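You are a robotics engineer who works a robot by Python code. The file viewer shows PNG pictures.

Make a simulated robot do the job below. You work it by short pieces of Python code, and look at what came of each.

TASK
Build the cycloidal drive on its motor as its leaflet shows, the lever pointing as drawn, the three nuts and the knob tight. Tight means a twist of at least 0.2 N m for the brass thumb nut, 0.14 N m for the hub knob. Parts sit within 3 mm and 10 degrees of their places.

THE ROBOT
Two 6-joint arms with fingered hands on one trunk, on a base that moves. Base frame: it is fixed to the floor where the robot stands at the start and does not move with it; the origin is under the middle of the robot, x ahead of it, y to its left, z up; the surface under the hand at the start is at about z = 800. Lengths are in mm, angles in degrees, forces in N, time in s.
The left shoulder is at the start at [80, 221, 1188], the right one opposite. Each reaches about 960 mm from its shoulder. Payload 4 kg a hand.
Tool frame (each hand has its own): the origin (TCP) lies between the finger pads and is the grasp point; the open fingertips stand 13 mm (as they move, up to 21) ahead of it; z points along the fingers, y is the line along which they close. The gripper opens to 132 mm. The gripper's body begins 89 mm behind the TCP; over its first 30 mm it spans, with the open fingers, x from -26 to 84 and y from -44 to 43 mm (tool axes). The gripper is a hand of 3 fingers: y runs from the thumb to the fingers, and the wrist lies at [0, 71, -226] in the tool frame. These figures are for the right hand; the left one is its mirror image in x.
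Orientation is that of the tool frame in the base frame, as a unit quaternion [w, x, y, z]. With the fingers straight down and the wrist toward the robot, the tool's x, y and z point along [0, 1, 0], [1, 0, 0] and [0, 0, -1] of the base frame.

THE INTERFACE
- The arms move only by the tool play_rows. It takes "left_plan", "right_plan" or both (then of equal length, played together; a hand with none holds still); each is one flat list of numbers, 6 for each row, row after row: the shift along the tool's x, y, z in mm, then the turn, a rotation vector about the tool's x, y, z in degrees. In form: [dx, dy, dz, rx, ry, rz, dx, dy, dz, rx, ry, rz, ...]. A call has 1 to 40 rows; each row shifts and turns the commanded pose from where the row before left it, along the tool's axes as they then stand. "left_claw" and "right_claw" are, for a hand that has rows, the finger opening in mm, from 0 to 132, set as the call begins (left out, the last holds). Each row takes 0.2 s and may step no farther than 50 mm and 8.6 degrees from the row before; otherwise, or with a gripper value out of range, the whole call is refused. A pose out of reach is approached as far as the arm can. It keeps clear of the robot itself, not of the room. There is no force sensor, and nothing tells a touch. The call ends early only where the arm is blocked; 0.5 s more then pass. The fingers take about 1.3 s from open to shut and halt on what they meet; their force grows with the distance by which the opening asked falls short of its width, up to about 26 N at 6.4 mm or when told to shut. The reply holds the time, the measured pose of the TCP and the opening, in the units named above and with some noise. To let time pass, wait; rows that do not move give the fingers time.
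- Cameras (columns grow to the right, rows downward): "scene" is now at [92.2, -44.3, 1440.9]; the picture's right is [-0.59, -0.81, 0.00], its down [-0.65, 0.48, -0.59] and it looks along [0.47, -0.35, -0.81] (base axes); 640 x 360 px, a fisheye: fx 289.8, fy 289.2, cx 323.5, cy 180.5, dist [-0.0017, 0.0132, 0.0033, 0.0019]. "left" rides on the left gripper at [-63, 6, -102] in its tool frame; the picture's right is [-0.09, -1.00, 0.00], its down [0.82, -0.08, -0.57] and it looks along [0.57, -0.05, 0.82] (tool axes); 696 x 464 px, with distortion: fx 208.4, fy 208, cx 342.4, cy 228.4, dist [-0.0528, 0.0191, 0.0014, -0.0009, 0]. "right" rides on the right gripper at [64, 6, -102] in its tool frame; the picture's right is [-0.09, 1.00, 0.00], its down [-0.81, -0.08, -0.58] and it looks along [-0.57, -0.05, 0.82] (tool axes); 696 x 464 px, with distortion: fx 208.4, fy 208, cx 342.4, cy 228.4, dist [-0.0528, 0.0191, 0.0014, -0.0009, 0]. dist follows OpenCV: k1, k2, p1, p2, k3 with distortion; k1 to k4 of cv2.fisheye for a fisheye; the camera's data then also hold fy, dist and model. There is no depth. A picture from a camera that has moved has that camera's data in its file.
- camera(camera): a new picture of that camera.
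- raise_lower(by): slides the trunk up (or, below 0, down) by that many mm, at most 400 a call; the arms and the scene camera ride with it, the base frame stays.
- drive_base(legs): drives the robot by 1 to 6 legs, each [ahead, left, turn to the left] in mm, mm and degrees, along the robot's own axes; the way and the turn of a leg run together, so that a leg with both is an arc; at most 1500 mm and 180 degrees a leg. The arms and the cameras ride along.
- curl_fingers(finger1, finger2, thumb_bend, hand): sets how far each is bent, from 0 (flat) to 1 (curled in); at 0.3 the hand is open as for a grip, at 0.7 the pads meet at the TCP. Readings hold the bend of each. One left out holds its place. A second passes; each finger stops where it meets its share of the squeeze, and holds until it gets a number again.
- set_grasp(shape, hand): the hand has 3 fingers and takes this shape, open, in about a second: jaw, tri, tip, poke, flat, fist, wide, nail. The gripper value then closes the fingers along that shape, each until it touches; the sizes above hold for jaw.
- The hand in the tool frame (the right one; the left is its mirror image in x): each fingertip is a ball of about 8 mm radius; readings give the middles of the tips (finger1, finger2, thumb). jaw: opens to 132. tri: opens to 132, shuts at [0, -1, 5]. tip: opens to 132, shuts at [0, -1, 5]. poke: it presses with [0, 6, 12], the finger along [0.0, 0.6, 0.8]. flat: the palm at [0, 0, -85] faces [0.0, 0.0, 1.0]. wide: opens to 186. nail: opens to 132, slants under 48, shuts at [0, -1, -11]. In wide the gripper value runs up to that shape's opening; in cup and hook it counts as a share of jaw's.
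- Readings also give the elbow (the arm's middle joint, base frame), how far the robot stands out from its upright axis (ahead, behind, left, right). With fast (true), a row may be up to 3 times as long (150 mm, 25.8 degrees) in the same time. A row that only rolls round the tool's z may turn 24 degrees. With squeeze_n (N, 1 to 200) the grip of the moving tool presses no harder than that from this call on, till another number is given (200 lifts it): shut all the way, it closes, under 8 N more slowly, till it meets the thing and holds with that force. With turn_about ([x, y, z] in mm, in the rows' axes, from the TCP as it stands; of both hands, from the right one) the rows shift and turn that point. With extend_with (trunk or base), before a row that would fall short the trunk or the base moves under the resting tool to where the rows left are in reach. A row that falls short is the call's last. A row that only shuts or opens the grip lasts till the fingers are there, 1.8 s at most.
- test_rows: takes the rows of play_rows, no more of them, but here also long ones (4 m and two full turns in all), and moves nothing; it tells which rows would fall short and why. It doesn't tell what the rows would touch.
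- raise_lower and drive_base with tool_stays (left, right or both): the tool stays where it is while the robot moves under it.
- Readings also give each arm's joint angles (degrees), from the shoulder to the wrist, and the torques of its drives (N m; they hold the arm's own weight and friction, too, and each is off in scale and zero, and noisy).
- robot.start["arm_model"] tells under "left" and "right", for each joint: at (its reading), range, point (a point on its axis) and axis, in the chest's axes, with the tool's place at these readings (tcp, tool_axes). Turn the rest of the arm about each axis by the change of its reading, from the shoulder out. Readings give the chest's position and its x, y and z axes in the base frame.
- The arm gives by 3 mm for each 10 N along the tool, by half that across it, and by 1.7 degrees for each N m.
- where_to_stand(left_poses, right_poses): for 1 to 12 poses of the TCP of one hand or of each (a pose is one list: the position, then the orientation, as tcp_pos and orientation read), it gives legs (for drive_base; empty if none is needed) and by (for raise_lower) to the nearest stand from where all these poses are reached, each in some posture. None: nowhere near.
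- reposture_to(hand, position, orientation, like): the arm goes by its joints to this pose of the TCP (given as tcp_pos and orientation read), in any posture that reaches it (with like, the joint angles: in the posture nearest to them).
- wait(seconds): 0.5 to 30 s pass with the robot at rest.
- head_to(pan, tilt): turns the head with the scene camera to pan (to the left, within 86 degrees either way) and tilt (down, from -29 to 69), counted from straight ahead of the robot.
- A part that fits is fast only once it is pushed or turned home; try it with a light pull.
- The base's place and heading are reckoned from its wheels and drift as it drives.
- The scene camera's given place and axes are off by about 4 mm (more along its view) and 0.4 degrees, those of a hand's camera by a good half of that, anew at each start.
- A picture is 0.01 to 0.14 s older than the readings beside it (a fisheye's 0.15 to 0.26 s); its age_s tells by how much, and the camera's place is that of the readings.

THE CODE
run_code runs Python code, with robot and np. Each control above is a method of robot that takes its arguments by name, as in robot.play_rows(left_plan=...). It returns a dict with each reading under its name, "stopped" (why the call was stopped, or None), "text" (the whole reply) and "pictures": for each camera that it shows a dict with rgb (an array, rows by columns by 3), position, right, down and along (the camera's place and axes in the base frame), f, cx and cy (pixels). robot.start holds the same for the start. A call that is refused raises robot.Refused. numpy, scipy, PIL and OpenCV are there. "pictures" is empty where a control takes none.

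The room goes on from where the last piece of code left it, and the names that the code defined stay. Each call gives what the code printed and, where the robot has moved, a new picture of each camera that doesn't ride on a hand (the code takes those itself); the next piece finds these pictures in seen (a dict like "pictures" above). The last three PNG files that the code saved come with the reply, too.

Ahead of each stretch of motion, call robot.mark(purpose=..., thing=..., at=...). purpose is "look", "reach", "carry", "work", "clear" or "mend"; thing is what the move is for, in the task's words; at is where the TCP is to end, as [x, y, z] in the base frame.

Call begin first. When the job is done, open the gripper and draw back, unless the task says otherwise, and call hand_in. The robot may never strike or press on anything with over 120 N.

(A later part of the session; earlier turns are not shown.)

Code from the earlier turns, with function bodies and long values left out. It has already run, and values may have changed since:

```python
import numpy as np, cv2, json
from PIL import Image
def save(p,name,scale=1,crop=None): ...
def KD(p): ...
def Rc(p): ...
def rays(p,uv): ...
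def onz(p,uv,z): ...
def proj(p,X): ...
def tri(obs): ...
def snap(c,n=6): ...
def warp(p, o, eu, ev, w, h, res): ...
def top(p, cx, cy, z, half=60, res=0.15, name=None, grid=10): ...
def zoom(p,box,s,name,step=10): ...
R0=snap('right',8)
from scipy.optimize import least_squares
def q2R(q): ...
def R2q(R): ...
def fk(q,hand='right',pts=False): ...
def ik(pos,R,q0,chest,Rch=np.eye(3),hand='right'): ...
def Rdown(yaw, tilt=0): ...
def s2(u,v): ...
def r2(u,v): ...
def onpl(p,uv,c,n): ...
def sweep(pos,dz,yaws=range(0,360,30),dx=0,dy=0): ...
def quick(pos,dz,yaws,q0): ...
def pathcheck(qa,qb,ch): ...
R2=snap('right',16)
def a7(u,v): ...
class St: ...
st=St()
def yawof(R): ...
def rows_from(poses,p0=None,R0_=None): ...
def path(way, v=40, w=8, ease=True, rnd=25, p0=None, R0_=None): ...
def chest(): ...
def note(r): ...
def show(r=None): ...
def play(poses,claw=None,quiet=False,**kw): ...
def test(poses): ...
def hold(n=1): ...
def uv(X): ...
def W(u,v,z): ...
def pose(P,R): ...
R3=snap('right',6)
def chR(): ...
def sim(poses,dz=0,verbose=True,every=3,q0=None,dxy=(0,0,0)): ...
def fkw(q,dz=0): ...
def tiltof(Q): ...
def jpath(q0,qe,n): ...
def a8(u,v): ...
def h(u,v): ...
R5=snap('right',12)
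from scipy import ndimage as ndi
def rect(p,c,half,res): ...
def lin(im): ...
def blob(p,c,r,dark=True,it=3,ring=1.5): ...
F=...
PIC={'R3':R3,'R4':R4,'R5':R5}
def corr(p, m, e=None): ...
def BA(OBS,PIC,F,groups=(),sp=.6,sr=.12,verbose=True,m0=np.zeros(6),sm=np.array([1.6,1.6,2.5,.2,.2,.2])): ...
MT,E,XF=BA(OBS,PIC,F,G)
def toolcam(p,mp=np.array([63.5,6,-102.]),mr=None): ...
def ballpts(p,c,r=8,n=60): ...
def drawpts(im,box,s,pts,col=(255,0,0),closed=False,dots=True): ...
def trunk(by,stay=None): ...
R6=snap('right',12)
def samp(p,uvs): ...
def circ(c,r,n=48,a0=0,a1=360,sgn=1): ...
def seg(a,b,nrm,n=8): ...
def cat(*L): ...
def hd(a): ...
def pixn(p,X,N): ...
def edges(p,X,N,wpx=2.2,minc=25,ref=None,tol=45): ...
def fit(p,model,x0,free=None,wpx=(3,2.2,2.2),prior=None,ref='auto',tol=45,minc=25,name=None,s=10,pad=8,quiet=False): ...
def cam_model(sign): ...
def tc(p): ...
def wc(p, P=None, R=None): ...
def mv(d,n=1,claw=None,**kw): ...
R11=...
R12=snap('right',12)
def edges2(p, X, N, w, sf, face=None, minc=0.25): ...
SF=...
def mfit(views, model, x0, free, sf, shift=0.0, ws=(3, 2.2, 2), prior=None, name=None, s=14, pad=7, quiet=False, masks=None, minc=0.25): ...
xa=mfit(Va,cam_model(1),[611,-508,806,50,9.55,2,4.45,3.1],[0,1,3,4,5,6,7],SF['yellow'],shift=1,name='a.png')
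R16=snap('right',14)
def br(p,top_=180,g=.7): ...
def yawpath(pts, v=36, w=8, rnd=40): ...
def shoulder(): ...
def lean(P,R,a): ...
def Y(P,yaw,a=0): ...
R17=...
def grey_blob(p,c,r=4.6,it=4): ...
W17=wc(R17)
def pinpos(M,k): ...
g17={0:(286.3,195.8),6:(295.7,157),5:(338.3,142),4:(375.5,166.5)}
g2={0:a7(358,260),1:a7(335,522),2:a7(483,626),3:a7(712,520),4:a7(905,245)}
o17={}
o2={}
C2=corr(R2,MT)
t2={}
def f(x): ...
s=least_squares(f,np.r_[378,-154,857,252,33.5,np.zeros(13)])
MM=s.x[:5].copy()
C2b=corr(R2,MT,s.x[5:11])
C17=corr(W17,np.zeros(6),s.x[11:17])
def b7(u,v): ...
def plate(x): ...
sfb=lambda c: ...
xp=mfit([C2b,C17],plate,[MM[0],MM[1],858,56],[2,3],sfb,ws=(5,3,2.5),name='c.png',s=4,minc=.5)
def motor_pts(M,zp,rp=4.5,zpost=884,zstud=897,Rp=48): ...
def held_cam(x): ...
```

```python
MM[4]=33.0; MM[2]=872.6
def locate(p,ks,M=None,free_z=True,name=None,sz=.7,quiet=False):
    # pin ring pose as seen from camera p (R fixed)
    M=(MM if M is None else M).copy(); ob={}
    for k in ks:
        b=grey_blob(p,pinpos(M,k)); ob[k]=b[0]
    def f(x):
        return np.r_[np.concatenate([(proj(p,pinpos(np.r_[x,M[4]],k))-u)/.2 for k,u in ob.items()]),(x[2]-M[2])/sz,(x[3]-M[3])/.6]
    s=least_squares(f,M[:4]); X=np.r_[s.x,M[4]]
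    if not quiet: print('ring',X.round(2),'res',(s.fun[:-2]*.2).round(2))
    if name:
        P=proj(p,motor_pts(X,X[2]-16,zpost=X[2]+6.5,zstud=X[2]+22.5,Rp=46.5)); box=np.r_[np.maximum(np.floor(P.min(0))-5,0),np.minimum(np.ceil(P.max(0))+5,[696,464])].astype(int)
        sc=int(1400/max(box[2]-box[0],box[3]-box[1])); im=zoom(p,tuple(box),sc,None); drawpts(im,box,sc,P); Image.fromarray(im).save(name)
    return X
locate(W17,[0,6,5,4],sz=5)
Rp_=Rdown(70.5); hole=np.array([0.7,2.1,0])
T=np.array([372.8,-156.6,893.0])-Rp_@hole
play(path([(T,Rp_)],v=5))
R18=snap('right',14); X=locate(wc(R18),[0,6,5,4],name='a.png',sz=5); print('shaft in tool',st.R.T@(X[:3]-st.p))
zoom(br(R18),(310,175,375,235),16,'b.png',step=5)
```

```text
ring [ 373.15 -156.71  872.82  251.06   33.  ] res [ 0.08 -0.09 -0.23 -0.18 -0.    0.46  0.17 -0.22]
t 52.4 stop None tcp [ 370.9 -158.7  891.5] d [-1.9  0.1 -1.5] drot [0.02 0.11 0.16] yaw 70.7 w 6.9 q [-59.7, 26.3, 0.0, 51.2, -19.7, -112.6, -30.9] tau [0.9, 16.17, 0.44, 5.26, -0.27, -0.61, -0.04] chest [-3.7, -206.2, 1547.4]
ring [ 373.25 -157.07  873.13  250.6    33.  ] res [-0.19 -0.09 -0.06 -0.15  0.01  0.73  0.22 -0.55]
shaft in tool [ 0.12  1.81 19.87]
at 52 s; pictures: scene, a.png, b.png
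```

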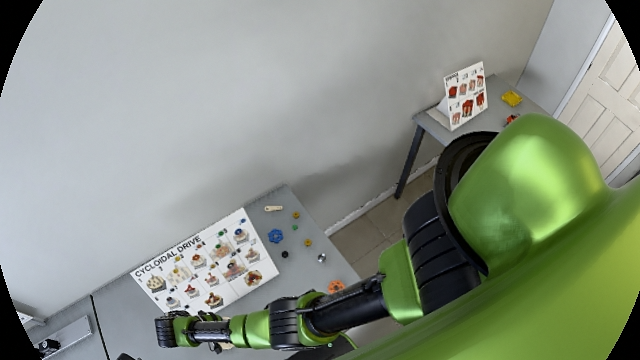

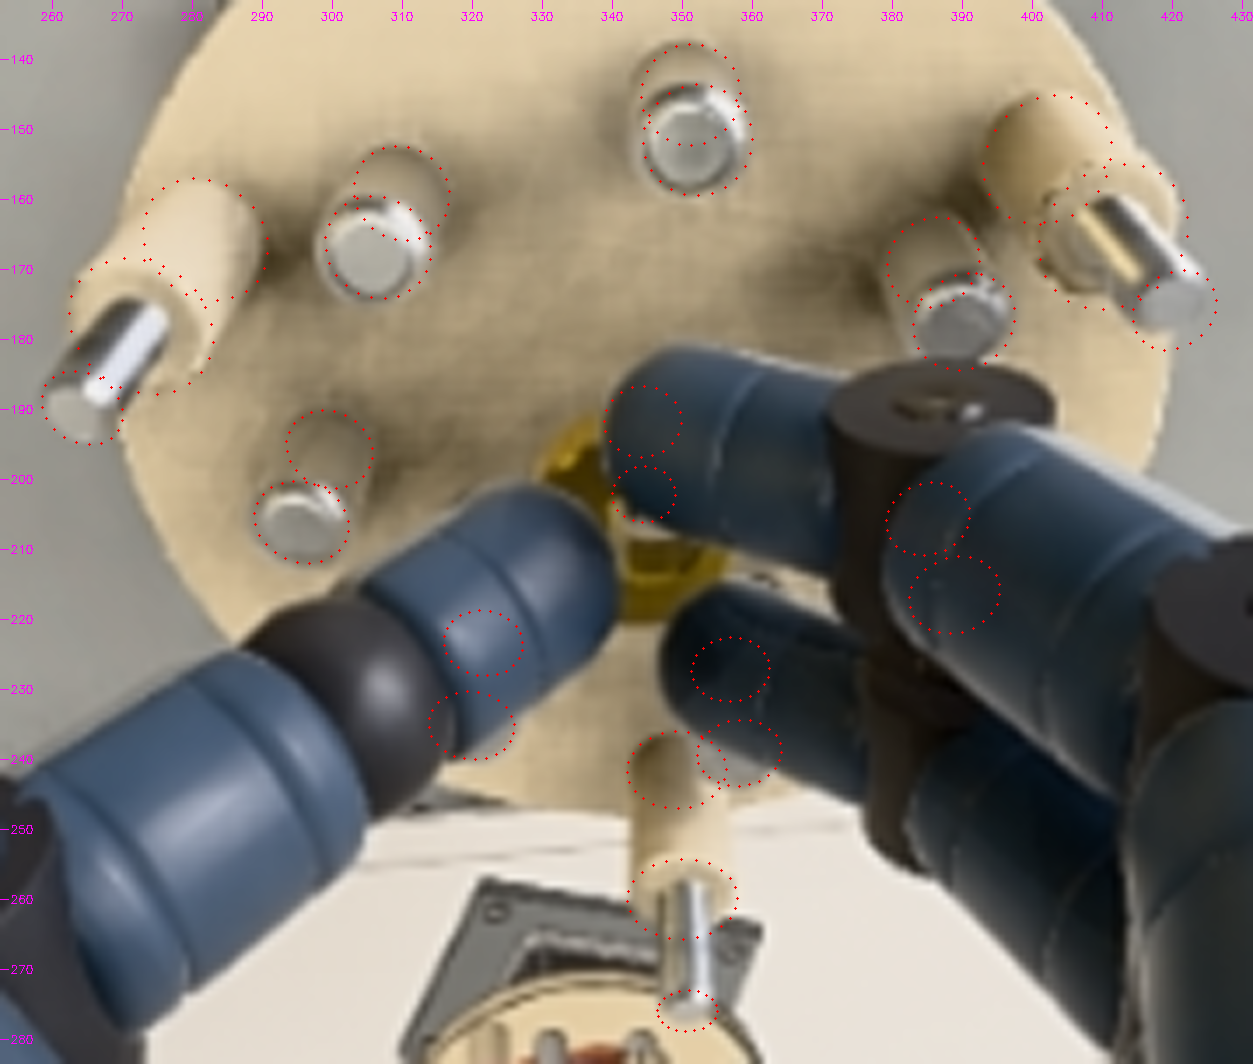

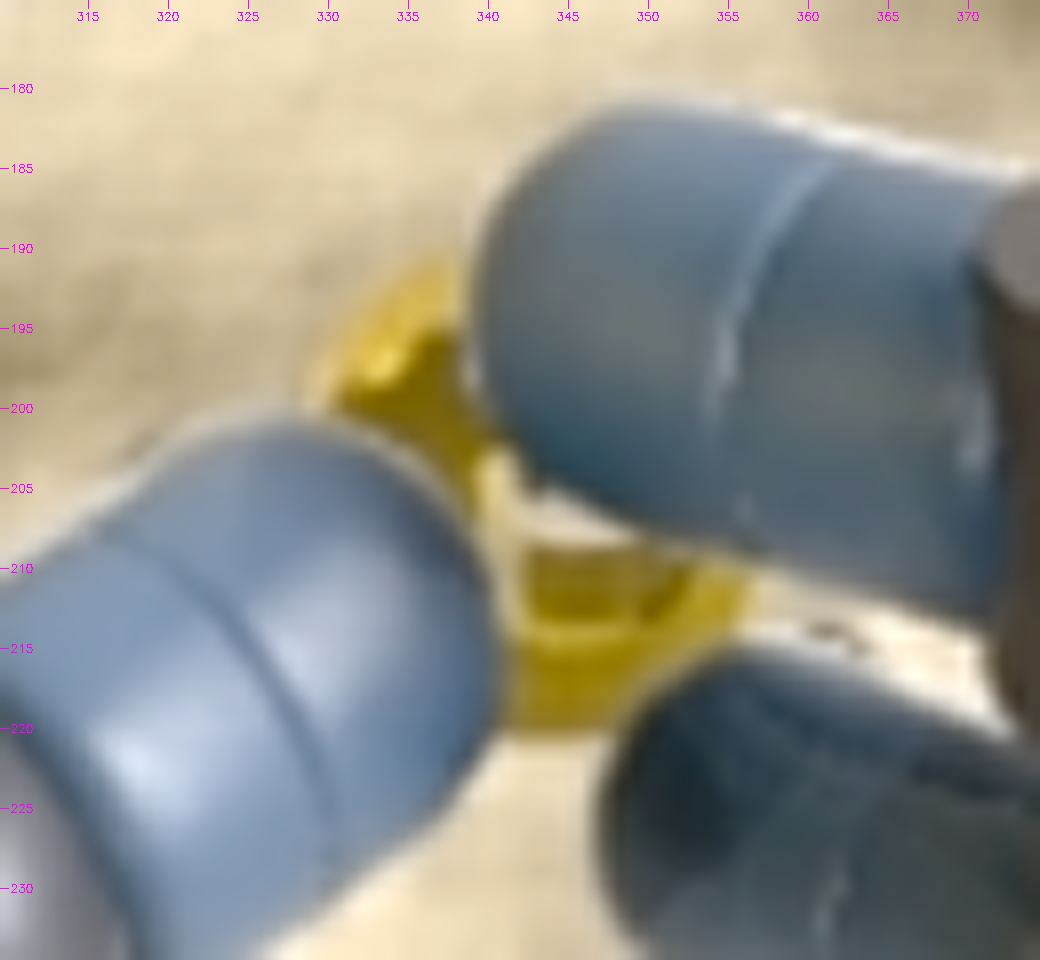

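```python
T=st.p+st.R@np.array([-0.5,-0.25,0])
play([(T+[0,0,-1.5],Rdown(70.2)),(T+[0,0,-3],Rdown(70.2)),(T+[0,0,-4.5],Rdown(70.2)),(T+[0,0,-6],Rdown(70.2)),(T+[0,0,-7],Rdown(70.2))])
R19=snap('right',12); X=locate(wc(R19),[0,6,5],name='a.png',sz=5); print('shaft in tool',st.R.T@(X[:3]-st.p),st.r['right_fingertips'])
zoom(br(R19),(310,175,375,235),16,'b.png',step=5)
```

```text
t 53.7 stop None tcp [ 373.3 -159.9  885.9] d [ 0.2 -0.7 -0.1] drot [-0.19  0.27 -0.01] yaw 70.2 w 7.1 q [-59.5, 27.0, 0.0, 49.0, -19.3, -111.3, -30.0] tau [1.08, 16.69, 0.5, 5.61, -0.43, -0.31, 0.12] chest [-4.0, -206.2, 1547.4]
ring [ 373.33 -155.1   874.13  253.03   33.  ] res [-0.66 -0.66  0.42  1.16  0.16 -0.55]
shaft in tool [ 1.22  3.93 11.87] [[11.9, 7.7, 3.6], [-11.9, 10.2, 3.5], [0.2, -8.4, 1.8]]
at 54 s; pictures: scene, a.png, b.png
```

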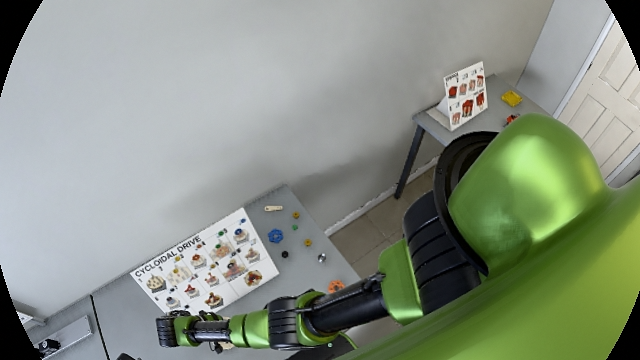

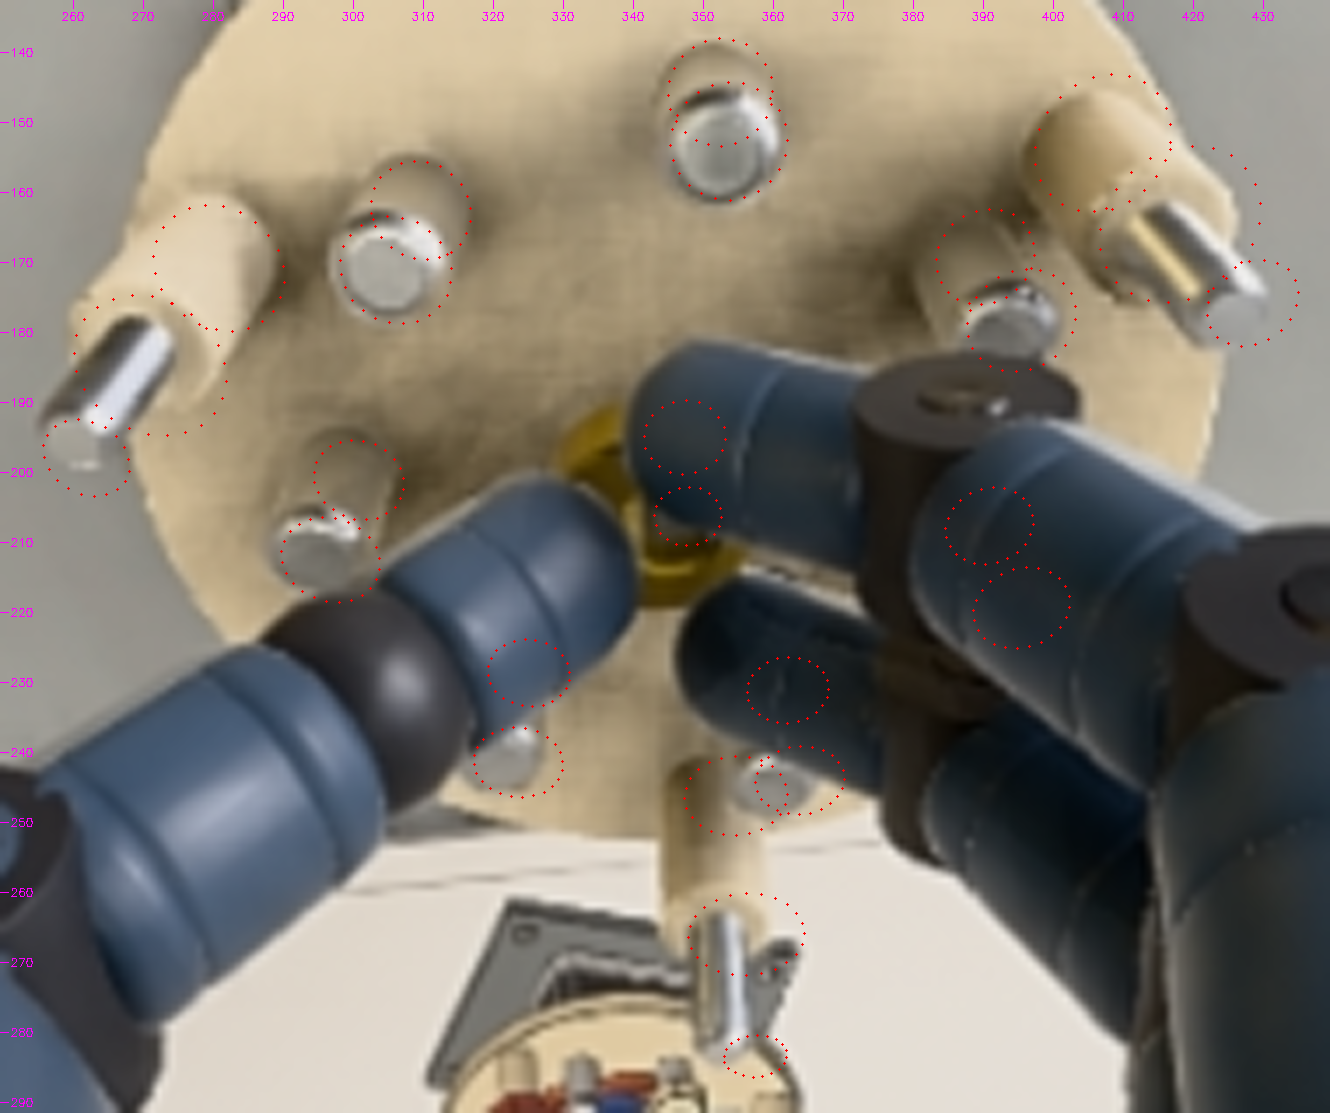

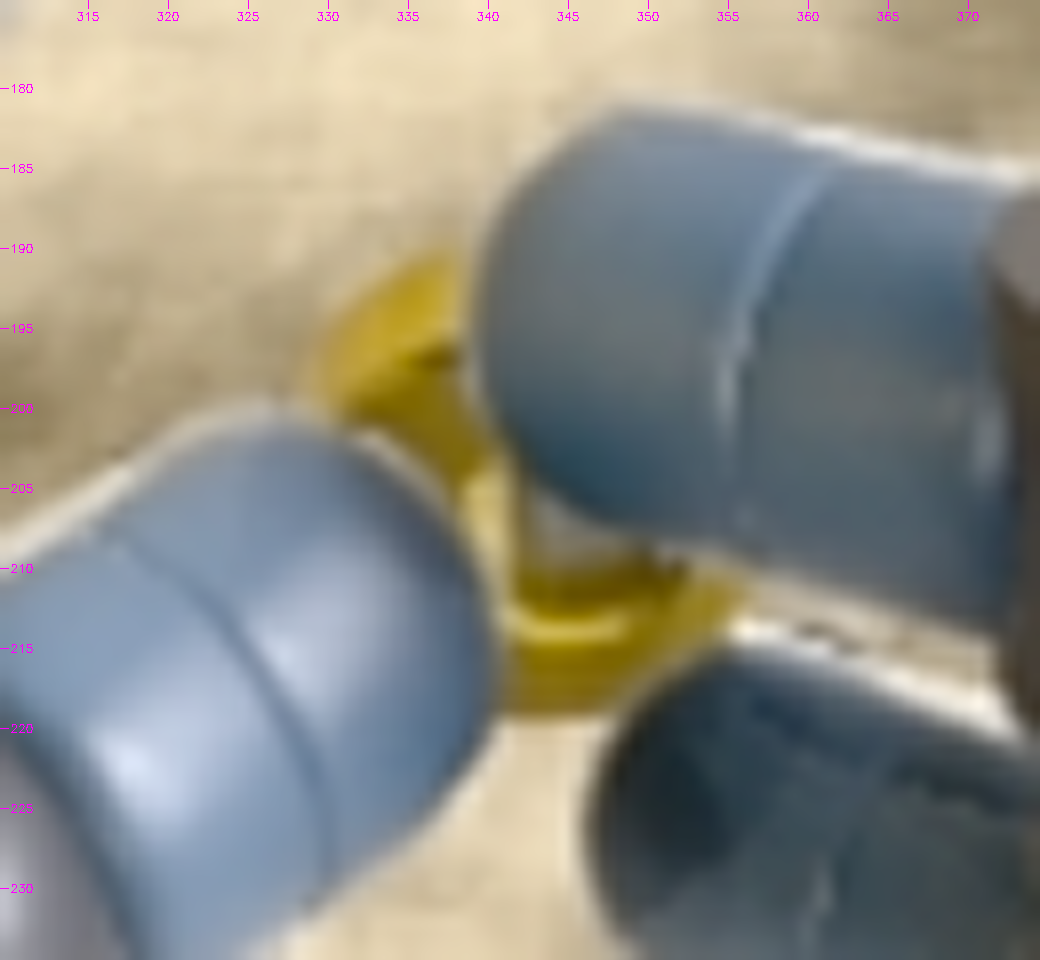

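```python
mv([0,0,-3],2)
R20=snap('right',8)
robot.mark(purpose='clear',thing='yellow cam',at=(st.p+[0,0,20]).tolist())
play(hold(1),claw=22)
R21=snap('right',12)
Image.fromarray(np.hstack([zoom(br(p),(305,165,380,240),9,None,step=5) for p in (R20,R21)])).save('a.png')
Xc=mfit([wc(R21)],cam_model(1),np.r_[372.3,-158.8,863,251,xa[4:]],[0,1,2],SF['yellow'],name='b.png',ws=(5,3,2))
```

```text
t 54.6 stop None tcp [ 372.  -158.9  882.6] d [-1.1  0.3 -0.4] drot [-0.19  0.27 -0.01] yaw 70.2 w 7.0 q [-59.5, 27.3, 0.0, 48.0, -19.2, -110.7, -29.8] tau [1.3, 17.47, 0.41, 5.16, -0.58, -0.12, 0.22] chest [-4.3, -206.3, 1547.4]
t 55.8 stop None tcp [ 372.5 -159.1  882.2] d [-0.6  0.1 -0.8] drot [-0.09  0.13 -0.01] yaw 70.2 w 21.8 q [-59.5, 27.2, 0.0, 48.1, -19.3, -110.6, -29.8] tau [1.04, 15.11, 0.38, 4.17, -0.28, -0.82, -0.04] chest [-3.7, -206.1, 1547.4]
fit [ 369.6  -156.76  869.13  251.      9.59    1.8     4.28    2.52] sd [0.21 0.11 0.48] n [51] med 0.25
at 56 s; pictures: scene, a.png, b.png
```

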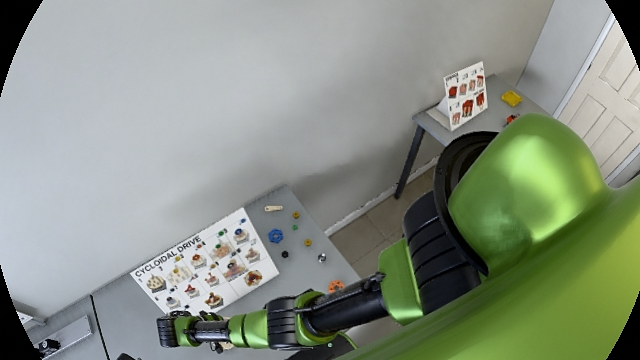

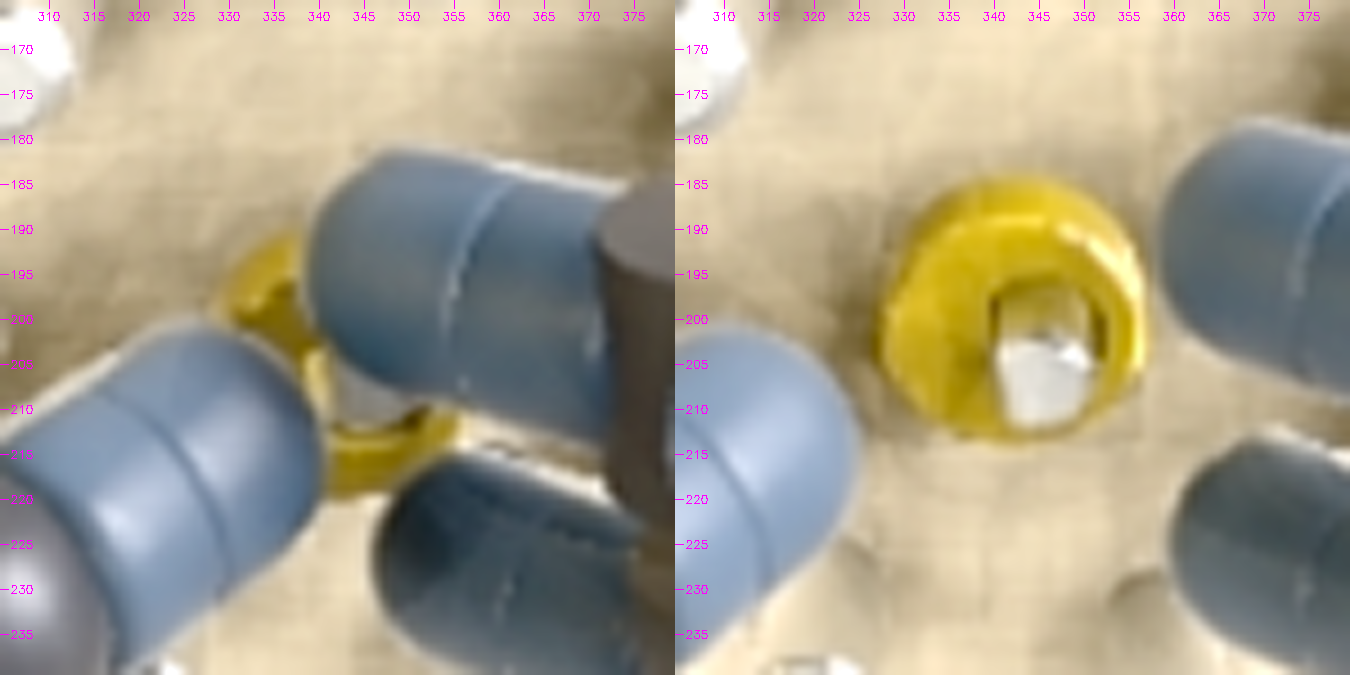

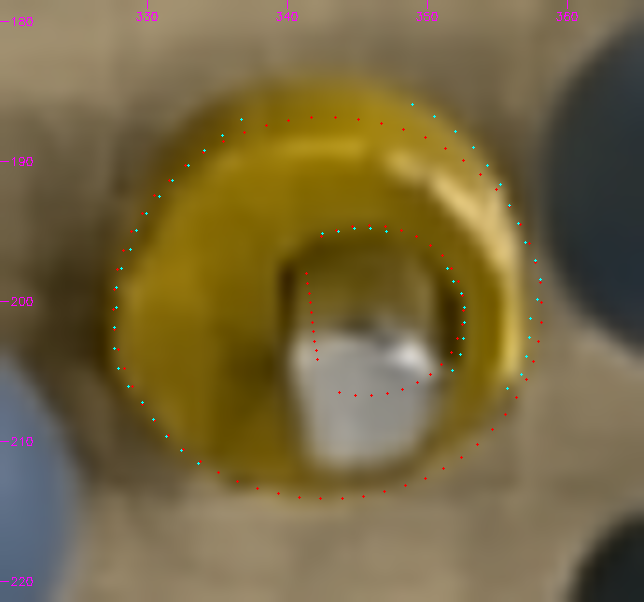

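```python
def fingermask(p,grow=3):
    c=p['rgb'].astype(float); g=c.mean(-1)
    m=((c[...,2]>c[...,0]*1.12+2)|(g<45)); m=ndi.binary_opening(m,iterations=2); m=ndi.binary_dilation(m,iterations=grow)
    return lambda u: ~m[np.clip(np.round(u[:,1]).astype(int),0,m.shape[0]-1),np.clip(np.round(u[:,0]).astype(int),0,m.shape[1]-1)]
sfb=lambda c:(c[...,0]-c[...,2])/(c.sum(-1)+30)*600+10
def plate_fit(p,x0=(373,-157,857,55),free=(0,1,2),name=None,span=105,quiet=False,ws=(5,3,2.5),prior=None):
    d=p['position'][:2]-np.array(x0[:2]); a=np.degrees(np.arctan2(d[1],d[0]))
    return mfit([p],lambda x:circ(x[:3],x[3],140,a-span,a+span),x0,list(free),sfb,ws=ws,name=name,s=7,minc=.45,masks=[fingermask(p,4)],quiet=quiet,prior=prior)
P18=wc(R18,np.array([372.8,-156.6,893.0])-Rp_@hole,Rp_); P19=wc(R19,st.p+[0,0,3]); P21=wc(R21)
for p in (W17,P18,P19): plate_fit(p)
xp=plate_fit(P21,name='a.png')
X=locate(P21,[6,5,1,2],M=np.r_[xp[:2],xp[2]+15.6,251,33],sz=1,name='c.png')
box=np.array((318,175,368,222)); im=zoom(br(R21),tuple(box),22,None,step=5); cc=np.r_[xp[:2],xp[2]]+2*hd(251)
drawpts(im,box,22,proj(P21,circ(cc+[0,0,6.3],9.6)[0])); drawpts(im,box,22,proj(P21,circ(cc+[0,0,.3],9.7,30,100,220)[0]),(0,0,255)); drawpts(im,box,22,proj(P21,circ(np.r_[xp[:2],xp[2]+15],3,20)[0]),(0,200,0)); Image.fromarray(im).save('b.png')
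```

```text
fit [ 372.95 -157.96  855.39   55.  ] sd [0.03 0.03 0.15] n [107] med 0.25
fit [ 373.16 -158.04  855.31   55.  ] sd [0.03 0.03 0.13] n [113] med 0.26
fit [ 373.42 -157.54  854.62   55.  ] sd [0.03 0.03 0.12] n [111] med 0.25
fit [ 373.03 -157.8   853.74   55.  ] sd [0.02 0.04 0.15] n [103] med 0.22
ring [ 373.   -156.29  873.01  251.2    33.  ] res [-0.29 -0.25  0.16  0.49 -0.   -0.03  0.16 -0.36]
at 56 s; pictures: a.png, c.png, b.png
```

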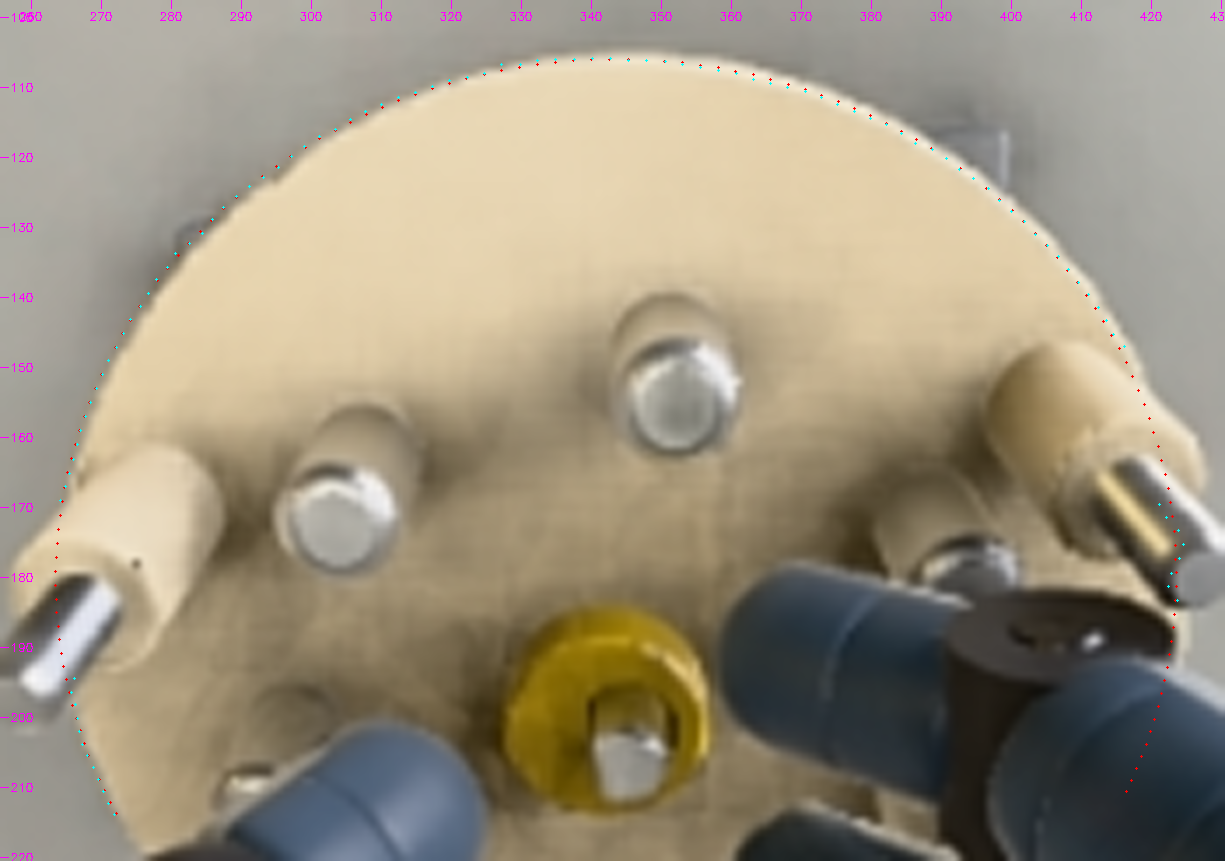

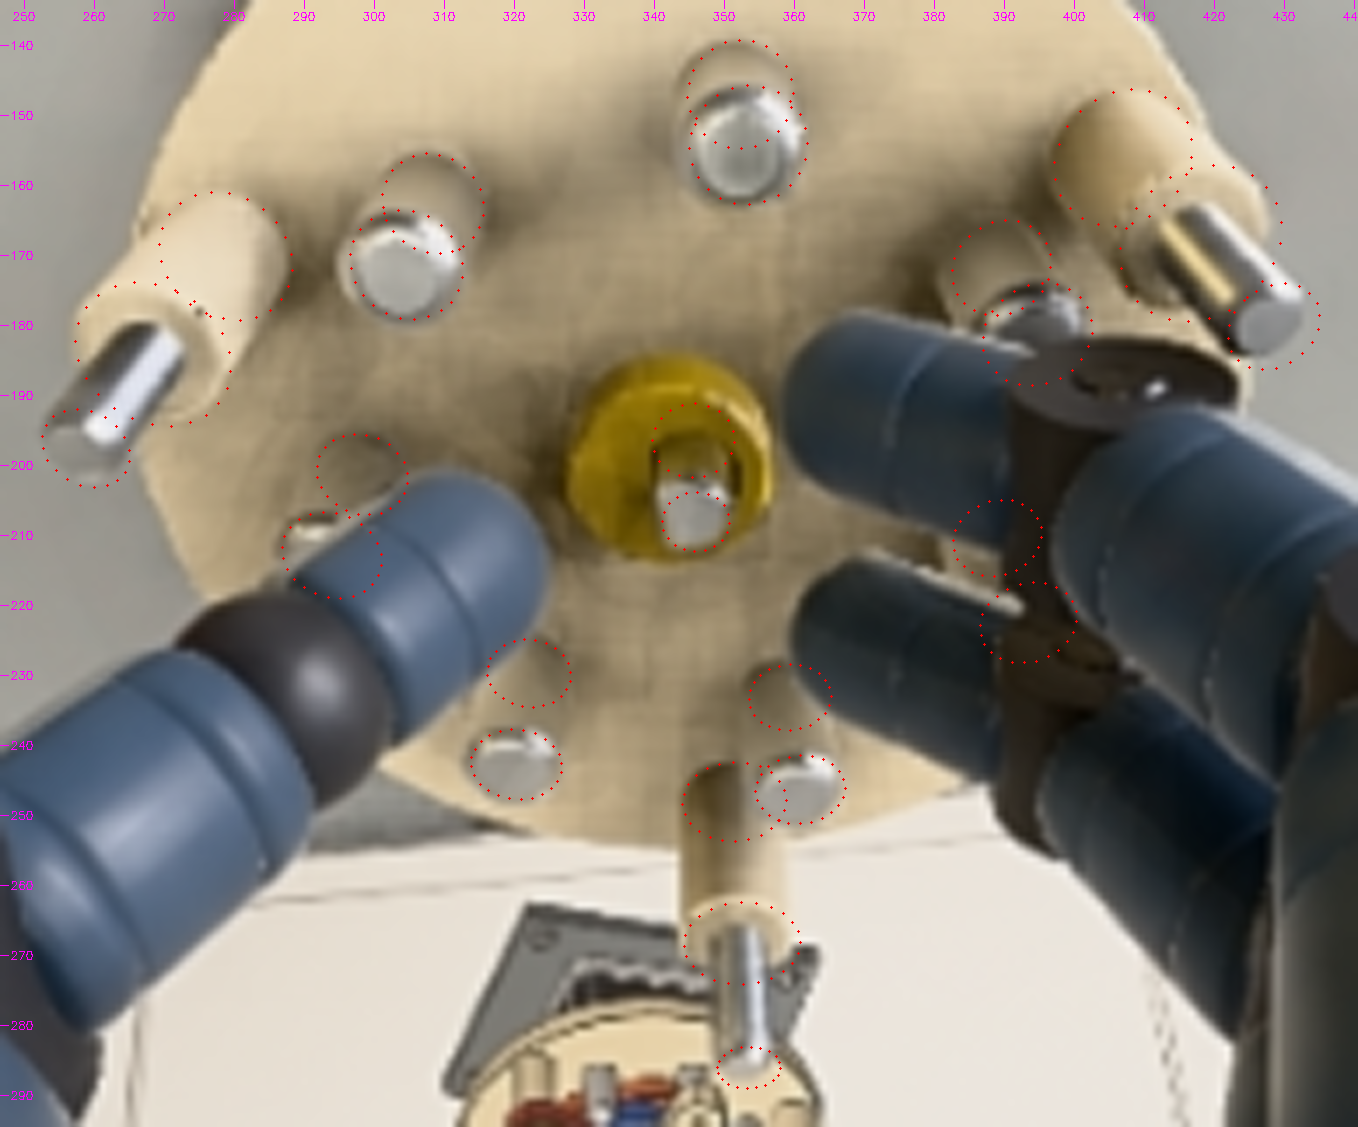

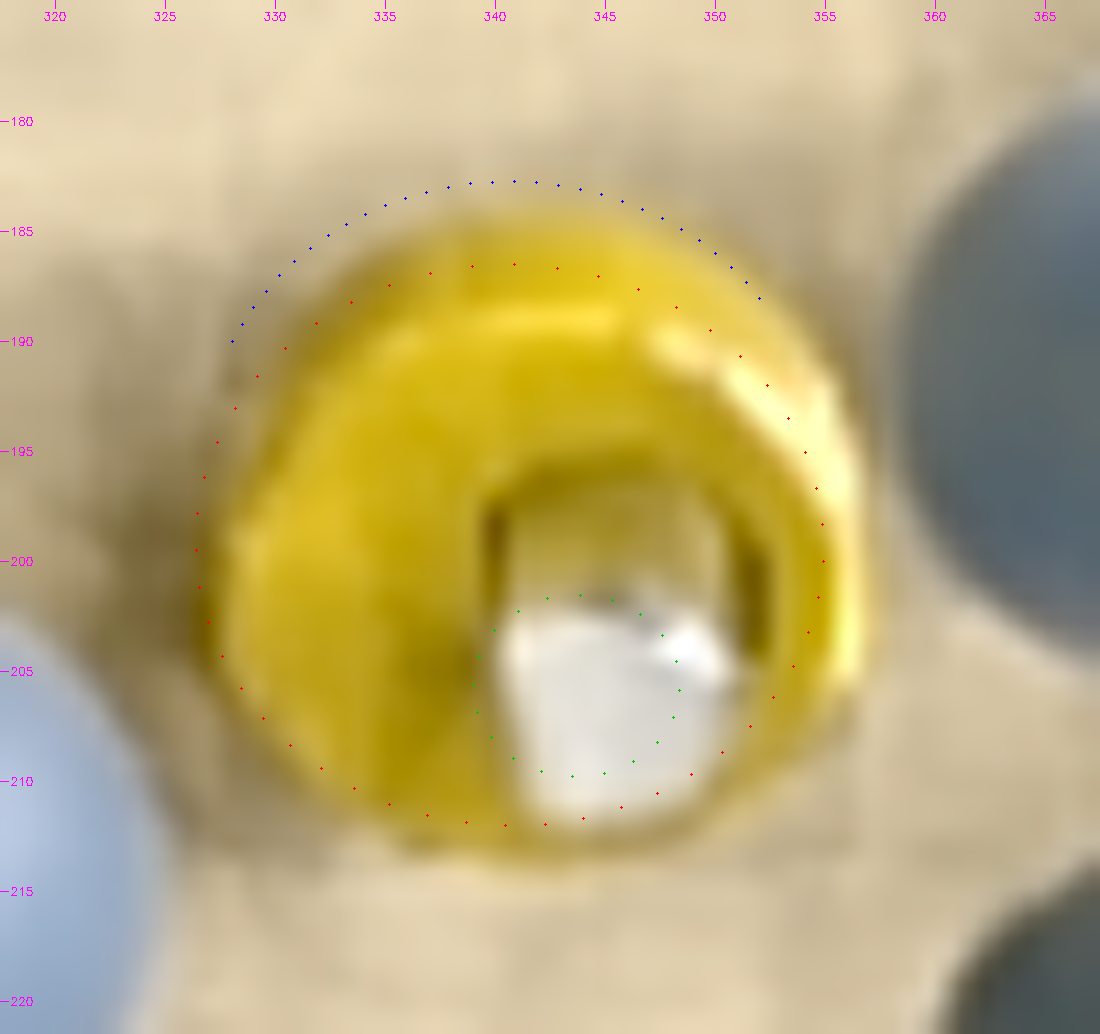

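```python
def chan_off(p,box):
    x0,y0,x1,y1=box; im=p['rgb'][y0:y1,x0:x1].astype(float); G=ndi.gaussian_filter(im[...,1],1.0); gy,gx=np.gradient(G); out=[]
    for c in (0,2):
        C=ndi.gaussian_filter(im[...,c],1.0); A=np.c_[G.ravel(),np.ones(G.size),gx.ravel(),gy.ravel()]; k=np.linalg.lstsq(A,C.ravel(),rcond=None)[0]; out.append((-k[2:]/k[0]).round(2))
    return out
for p,box in ((R2,(315,300,435,335)),(R2,(280,145,342,163)),(R3,(570,137,665,157)),(R3,(345,55,380,92)),(R11,(525,75,615,150)),(R0,(590,20,690,115)),(R5,(545,258,580,283))): print(box,chan_off(p,box))
q=robot.camera(camera='right')['pictures']['right']
im=R21['rgb'][95:215,255:435].astype(float); Yl=im@[.299,.587,.114]
row=np.hstack([np.clip(Yl,0,255),np.clip(128+4*(im[...,2]-Yl+20),0,255)]); row2=np.hstack([np.clip(128+4*(im[...,0]-Yl-10),0,255),im[...,2]])
Image.fromarray(cv2.resize(np.vstack([row,row2]).astype(np.uint8),None,fx=4,fy=4,interpolation=cv2.INTER_NEAREST)).save('a.png')
print(R21['rgb'][135,398:412].T); print(R21['rgb'][140,270:284].T); print(R21['rgb'][100:112,345].T)
```

```text
(315, 300, 435, 335) [array([ 0.  , -0.01]), array([-0.  ,  0.03])]
(280, 145, 342, 163) [array([ 0.14, -0.1 ]), array([-0.22,  0.2 ])]
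(570, 137, 665, 157) [array([-0.04, -0.07]), array([0.09, 0.18])]
(345, 55, 380, 92) [array([-0., -0.]), array([0.02, 0.  ])]
(525, 75, 615, 150) [array([ 0.04, -0.  ]), array([-0.1 ,  0.01])]
(590, 20, 690, 115) [array([ 0., -0.]), array([-0.  , -0.01])]
(545, 258, 580, 283) [array([-0.01,  0.  ]), array([ 0.04, -0.02])]
[[225 225 226 226 227 227 226 226 228 231 217 174 155 157]
 [206 206 206 206 207 208 208 208 212 219 209 169 154 157]
 [169 169 170 170 171 171 172 174 180 193 190 156 145 150]]
[[154 151 148 145 142 139 135 144 207 233 233 231 229 230]
 [150 148 144 141 138 134 128 134 192 215 214 211 210 210]
 [143 140 137 134 129 125 116 114 164 181 178 174 173 173]]
[[151 150 149 152 151 187 235 235 233 233 233 232]
 [150 148 147 150 147 180 224 221 217 216 216 214]
 [142 140 139 141 135 163 201 192 184 182 181 179]]
at 56 s; pictures: a.png
```

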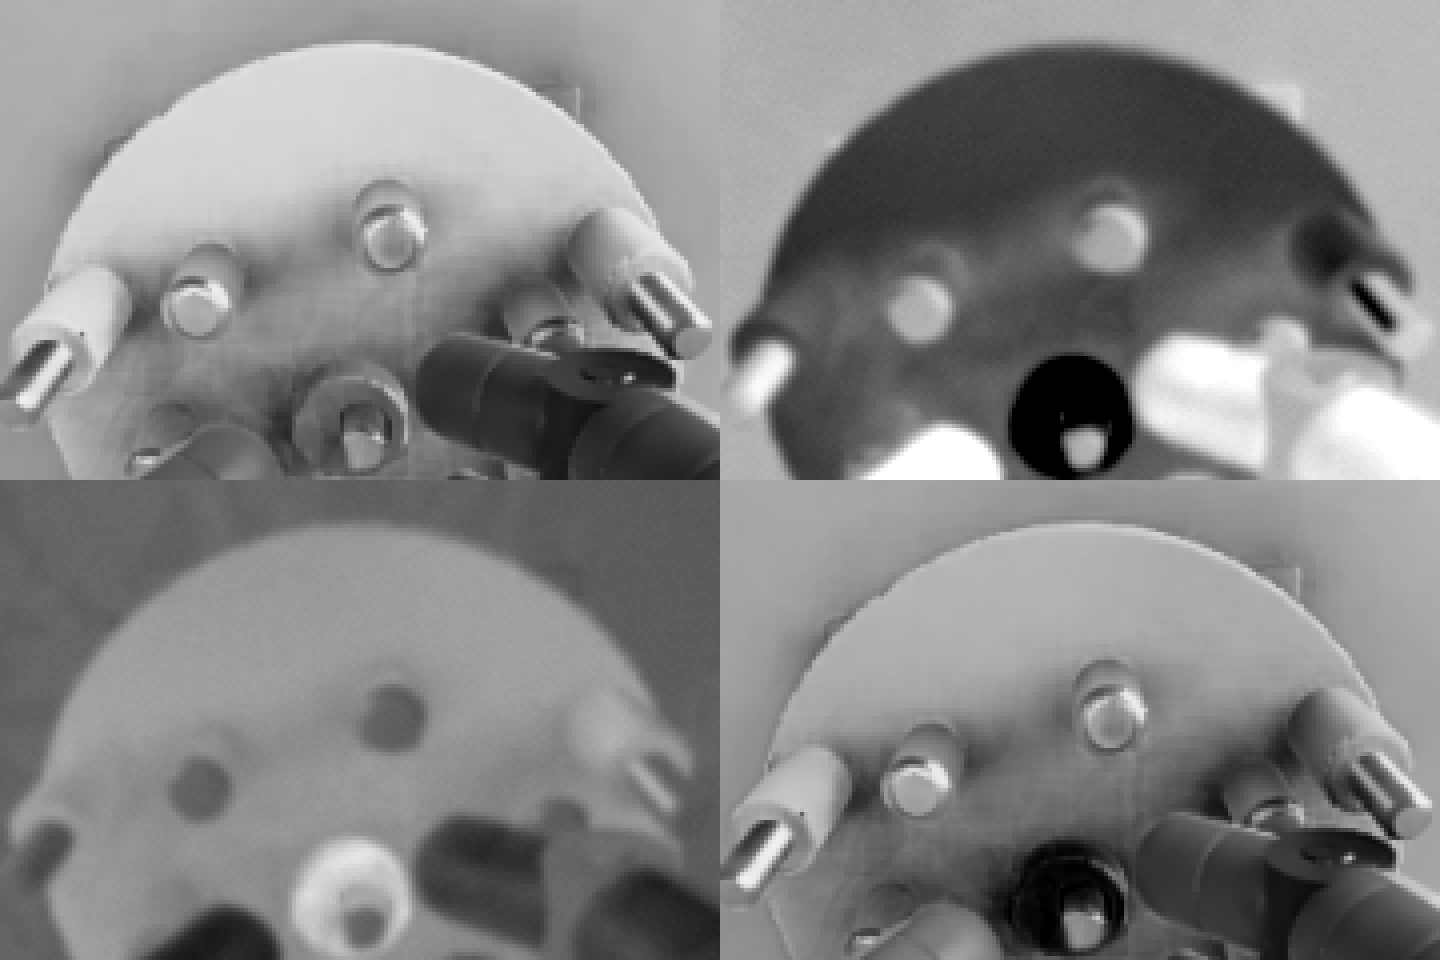

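```python
def lum(c): return c@np.array([.299,.587,.114])
def edges3(p,X,N,w,pol=1,ming=6):
    # strongest luminance step along the normal; pol=+1: inside brighter, -1: darker, 0: either
    u,n=pixn(p,X,N); s=np.arange(-w-.75,w+.76,.25)
    pr=lum(samp(p,u[:,None]+s[None,:,None]*n[:,None])); g=-(pr[:,6:]-pr[:,:-6])/1.5; sc=s[3:-3]
    pol=np.broadcast_to(pol,(len(u),))[:,None]; g=np.where(pol==0,np.abs(g),g*pol); out=np.full(len(u),np.nan)
    gw=g*np.exp(-.5*(sc/(w*1.1))**2)
    for i in range(len(u)):
        k=np.argmax(gw[i])
        while 0<k<len(sc)-1 and max(g[i,k-1],g[i,k+1])>g[i,k]: k+=1 if g[i,k+1]>g[i,k-1] else -1
        if 0<k<len(sc)-1 and g[i,k]>ming:
            lo,hi=max(k-3,0),min(k+4,len(sc)); ww=np.clip(g[i,lo:hi]-.6*g[i,k],0,None); out[i]=(sc[lo:hi]*ww).sum()/ww.sum()
    return u+out[:,None]*n,n
_e2=edges2
def edges2(p,X,N,w,sf,face=None,minc=.25):
    if callable(sf): return _e2(p,X,N,w,sf,face,minc)
    return edges3(p,X,N,w,sf,minc if minc>1 else 6)
def plate_fit(p,x0=(373,-157,857,55.5),free=(0,1,2),name=None,span=125,quiet=False,ws=(4,2,1.5),prior=None,ph=251.1):
    d=p['position'][:2]-np.array(x0[:2]); a=np.degrees(np.arctan2(d[1],d[0]))
    fm=fingermask(p,4)
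    posts=np.vstack([proj(p,np.array([[x0[0],x0[1],x0[2]+z] for z in np.arange(0,40,3)])+46.5*hd(ph+90+120*k)) for k in range(3)])
    def mk(u): return fm(u)&(np.linalg.norm(u[:,None]-posts[None],axis=-1).min(1)>13)
    return mfit([p],lambda x:circ(x[:3],x[3],200,a-span,a+span),x0,list(free),1,ws=ws,name=name,s=7,minc=8,masks=[mk],quiet=quiet,prior=prior)
for p in (W17,P18,P19): plate_fit(p)
xp=plate_fit(P21,name='a.png')
# with the far rim too
mk=fingermask(P21,4)
def full(x): return cat(circ(x[:3],x[3],100,161-48,161+48),circ(x[:3],x[3],16,161+78,161+108),circ(x[:3],x[3],16,-55,-33),circ(x[:3],x[3],8,-5,8))
pol=np.r_[np.ones(116),np.zeros(24)]
x=mfit([P21],full,xp,[0,1,2,3],pol,ws=(3,2,1.5),name='b.png',s=7,minc=5,masks=[mk])
```

```text
fit [ 373.64 -157.49  853.83   55.5 ] sd [0.03 0.03 0.11] n [124] med 0.22
fit [ 373.89 -157.58  853.89   55.5 ] sd [0.03 0.03 0.11] n [119] med 0.24
fit [ 374.13 -157.07  853.53   55.5 ] sd [0.03 0.03 0.12] n [118] med 0.29
fit [ 373.81 -157.12  853.28   55.5 ] sd [0.03 0.03 0.17] n [109] med 0.28
fit [ 2031.22  -875.72 -2821.72  1600.05] sd [0.93 1.09 0.63 0.73] n [134] med 0.29
at 56 s; pictures: a.png, b.png
```

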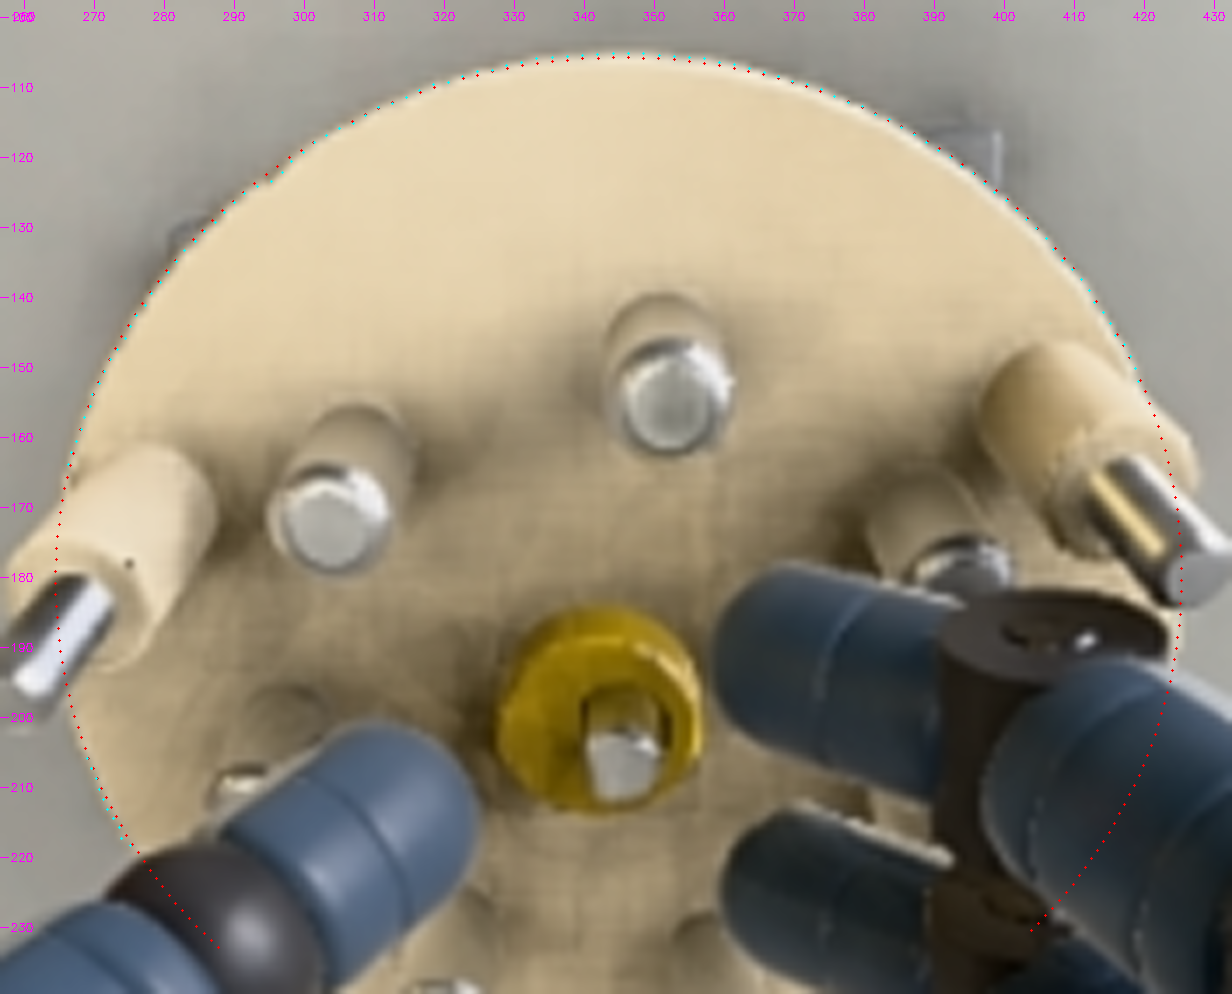

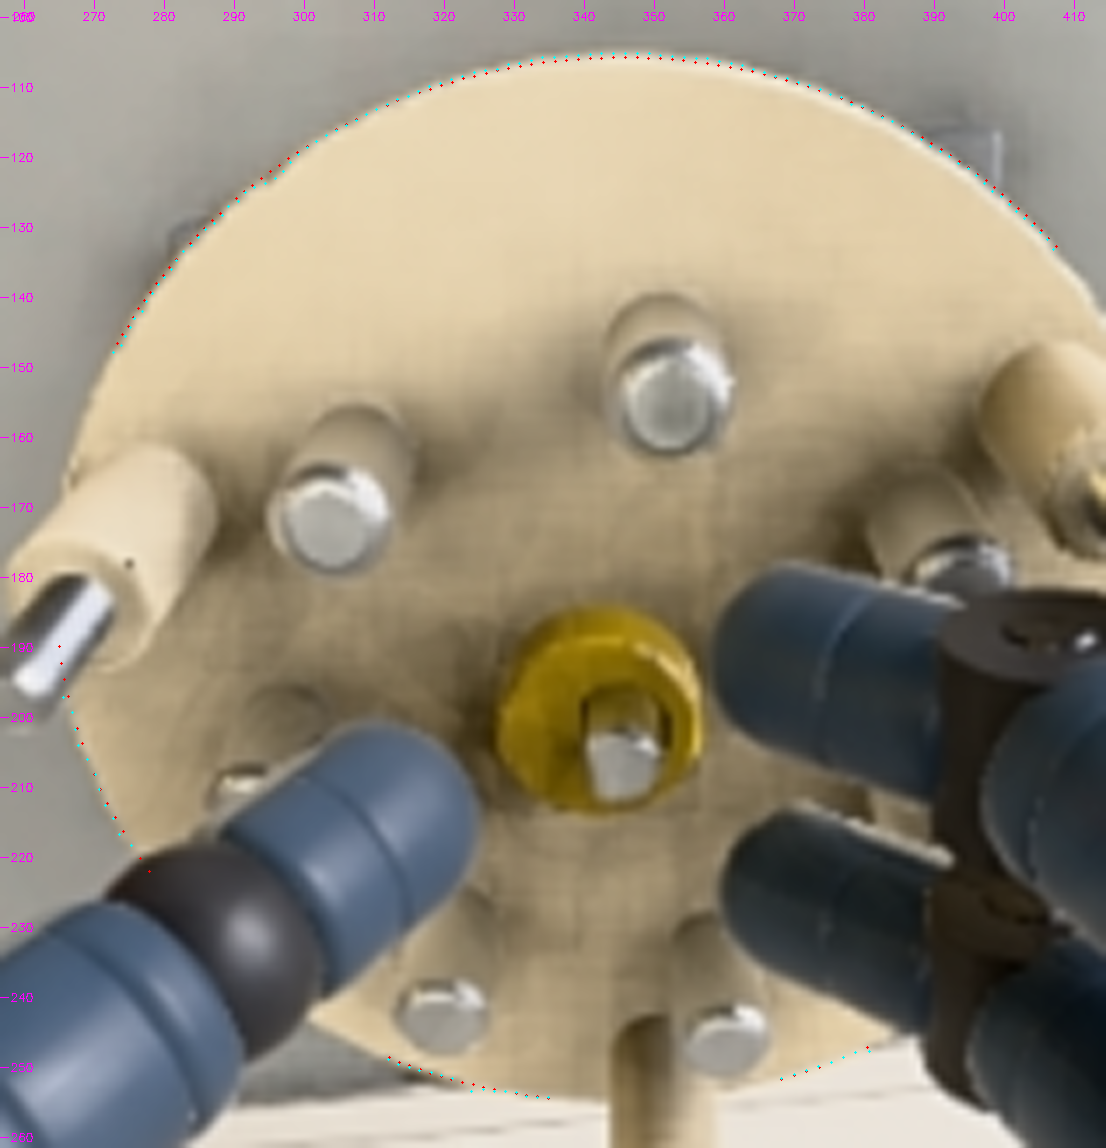

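```python
xp=plate_fit(P21,x0=(372.8,-156.8,856,54.4))
box=np.array((290,135,375,255)); s_=11; im=zoom(br(R21,230,.8),tuple(box),s_,None,step=5); cc=xp[:3]+2*hd(251)
drawpts(im,box,s_,proj(P21,circ(cc+[0,0,6.3],9.6)[0])); drawpts(im,box,s_,proj(P21,circ(cc+[0,0,.3],9.7,30,100,220)[0]),(0,0,255)); drawpts(im,box,s_,proj(P21,circ(np.r_[xp[:2],xp[2]+16],3,20)[0]),(0,200,0))
for k in (1,2,5,6):
    c=xp[:3]+33*hd(251.1+k*360/7); drawpts(im,box,s_,proj(P21,circ(c,4.5,24)[0]),(0,0,255)); drawpts(im,box,s_,proj(P21,circ(c+[0,0,17.5],3.5,24)[0]),(255,0,0))
Image.fromarray(im).save('a.png')
```

```text
fit [ 372.63 -156.6   855.87   54.4 ] sd [0.03 0.03 0.17] n [108] med 0.28
at 56 s; pictures: a.png
```

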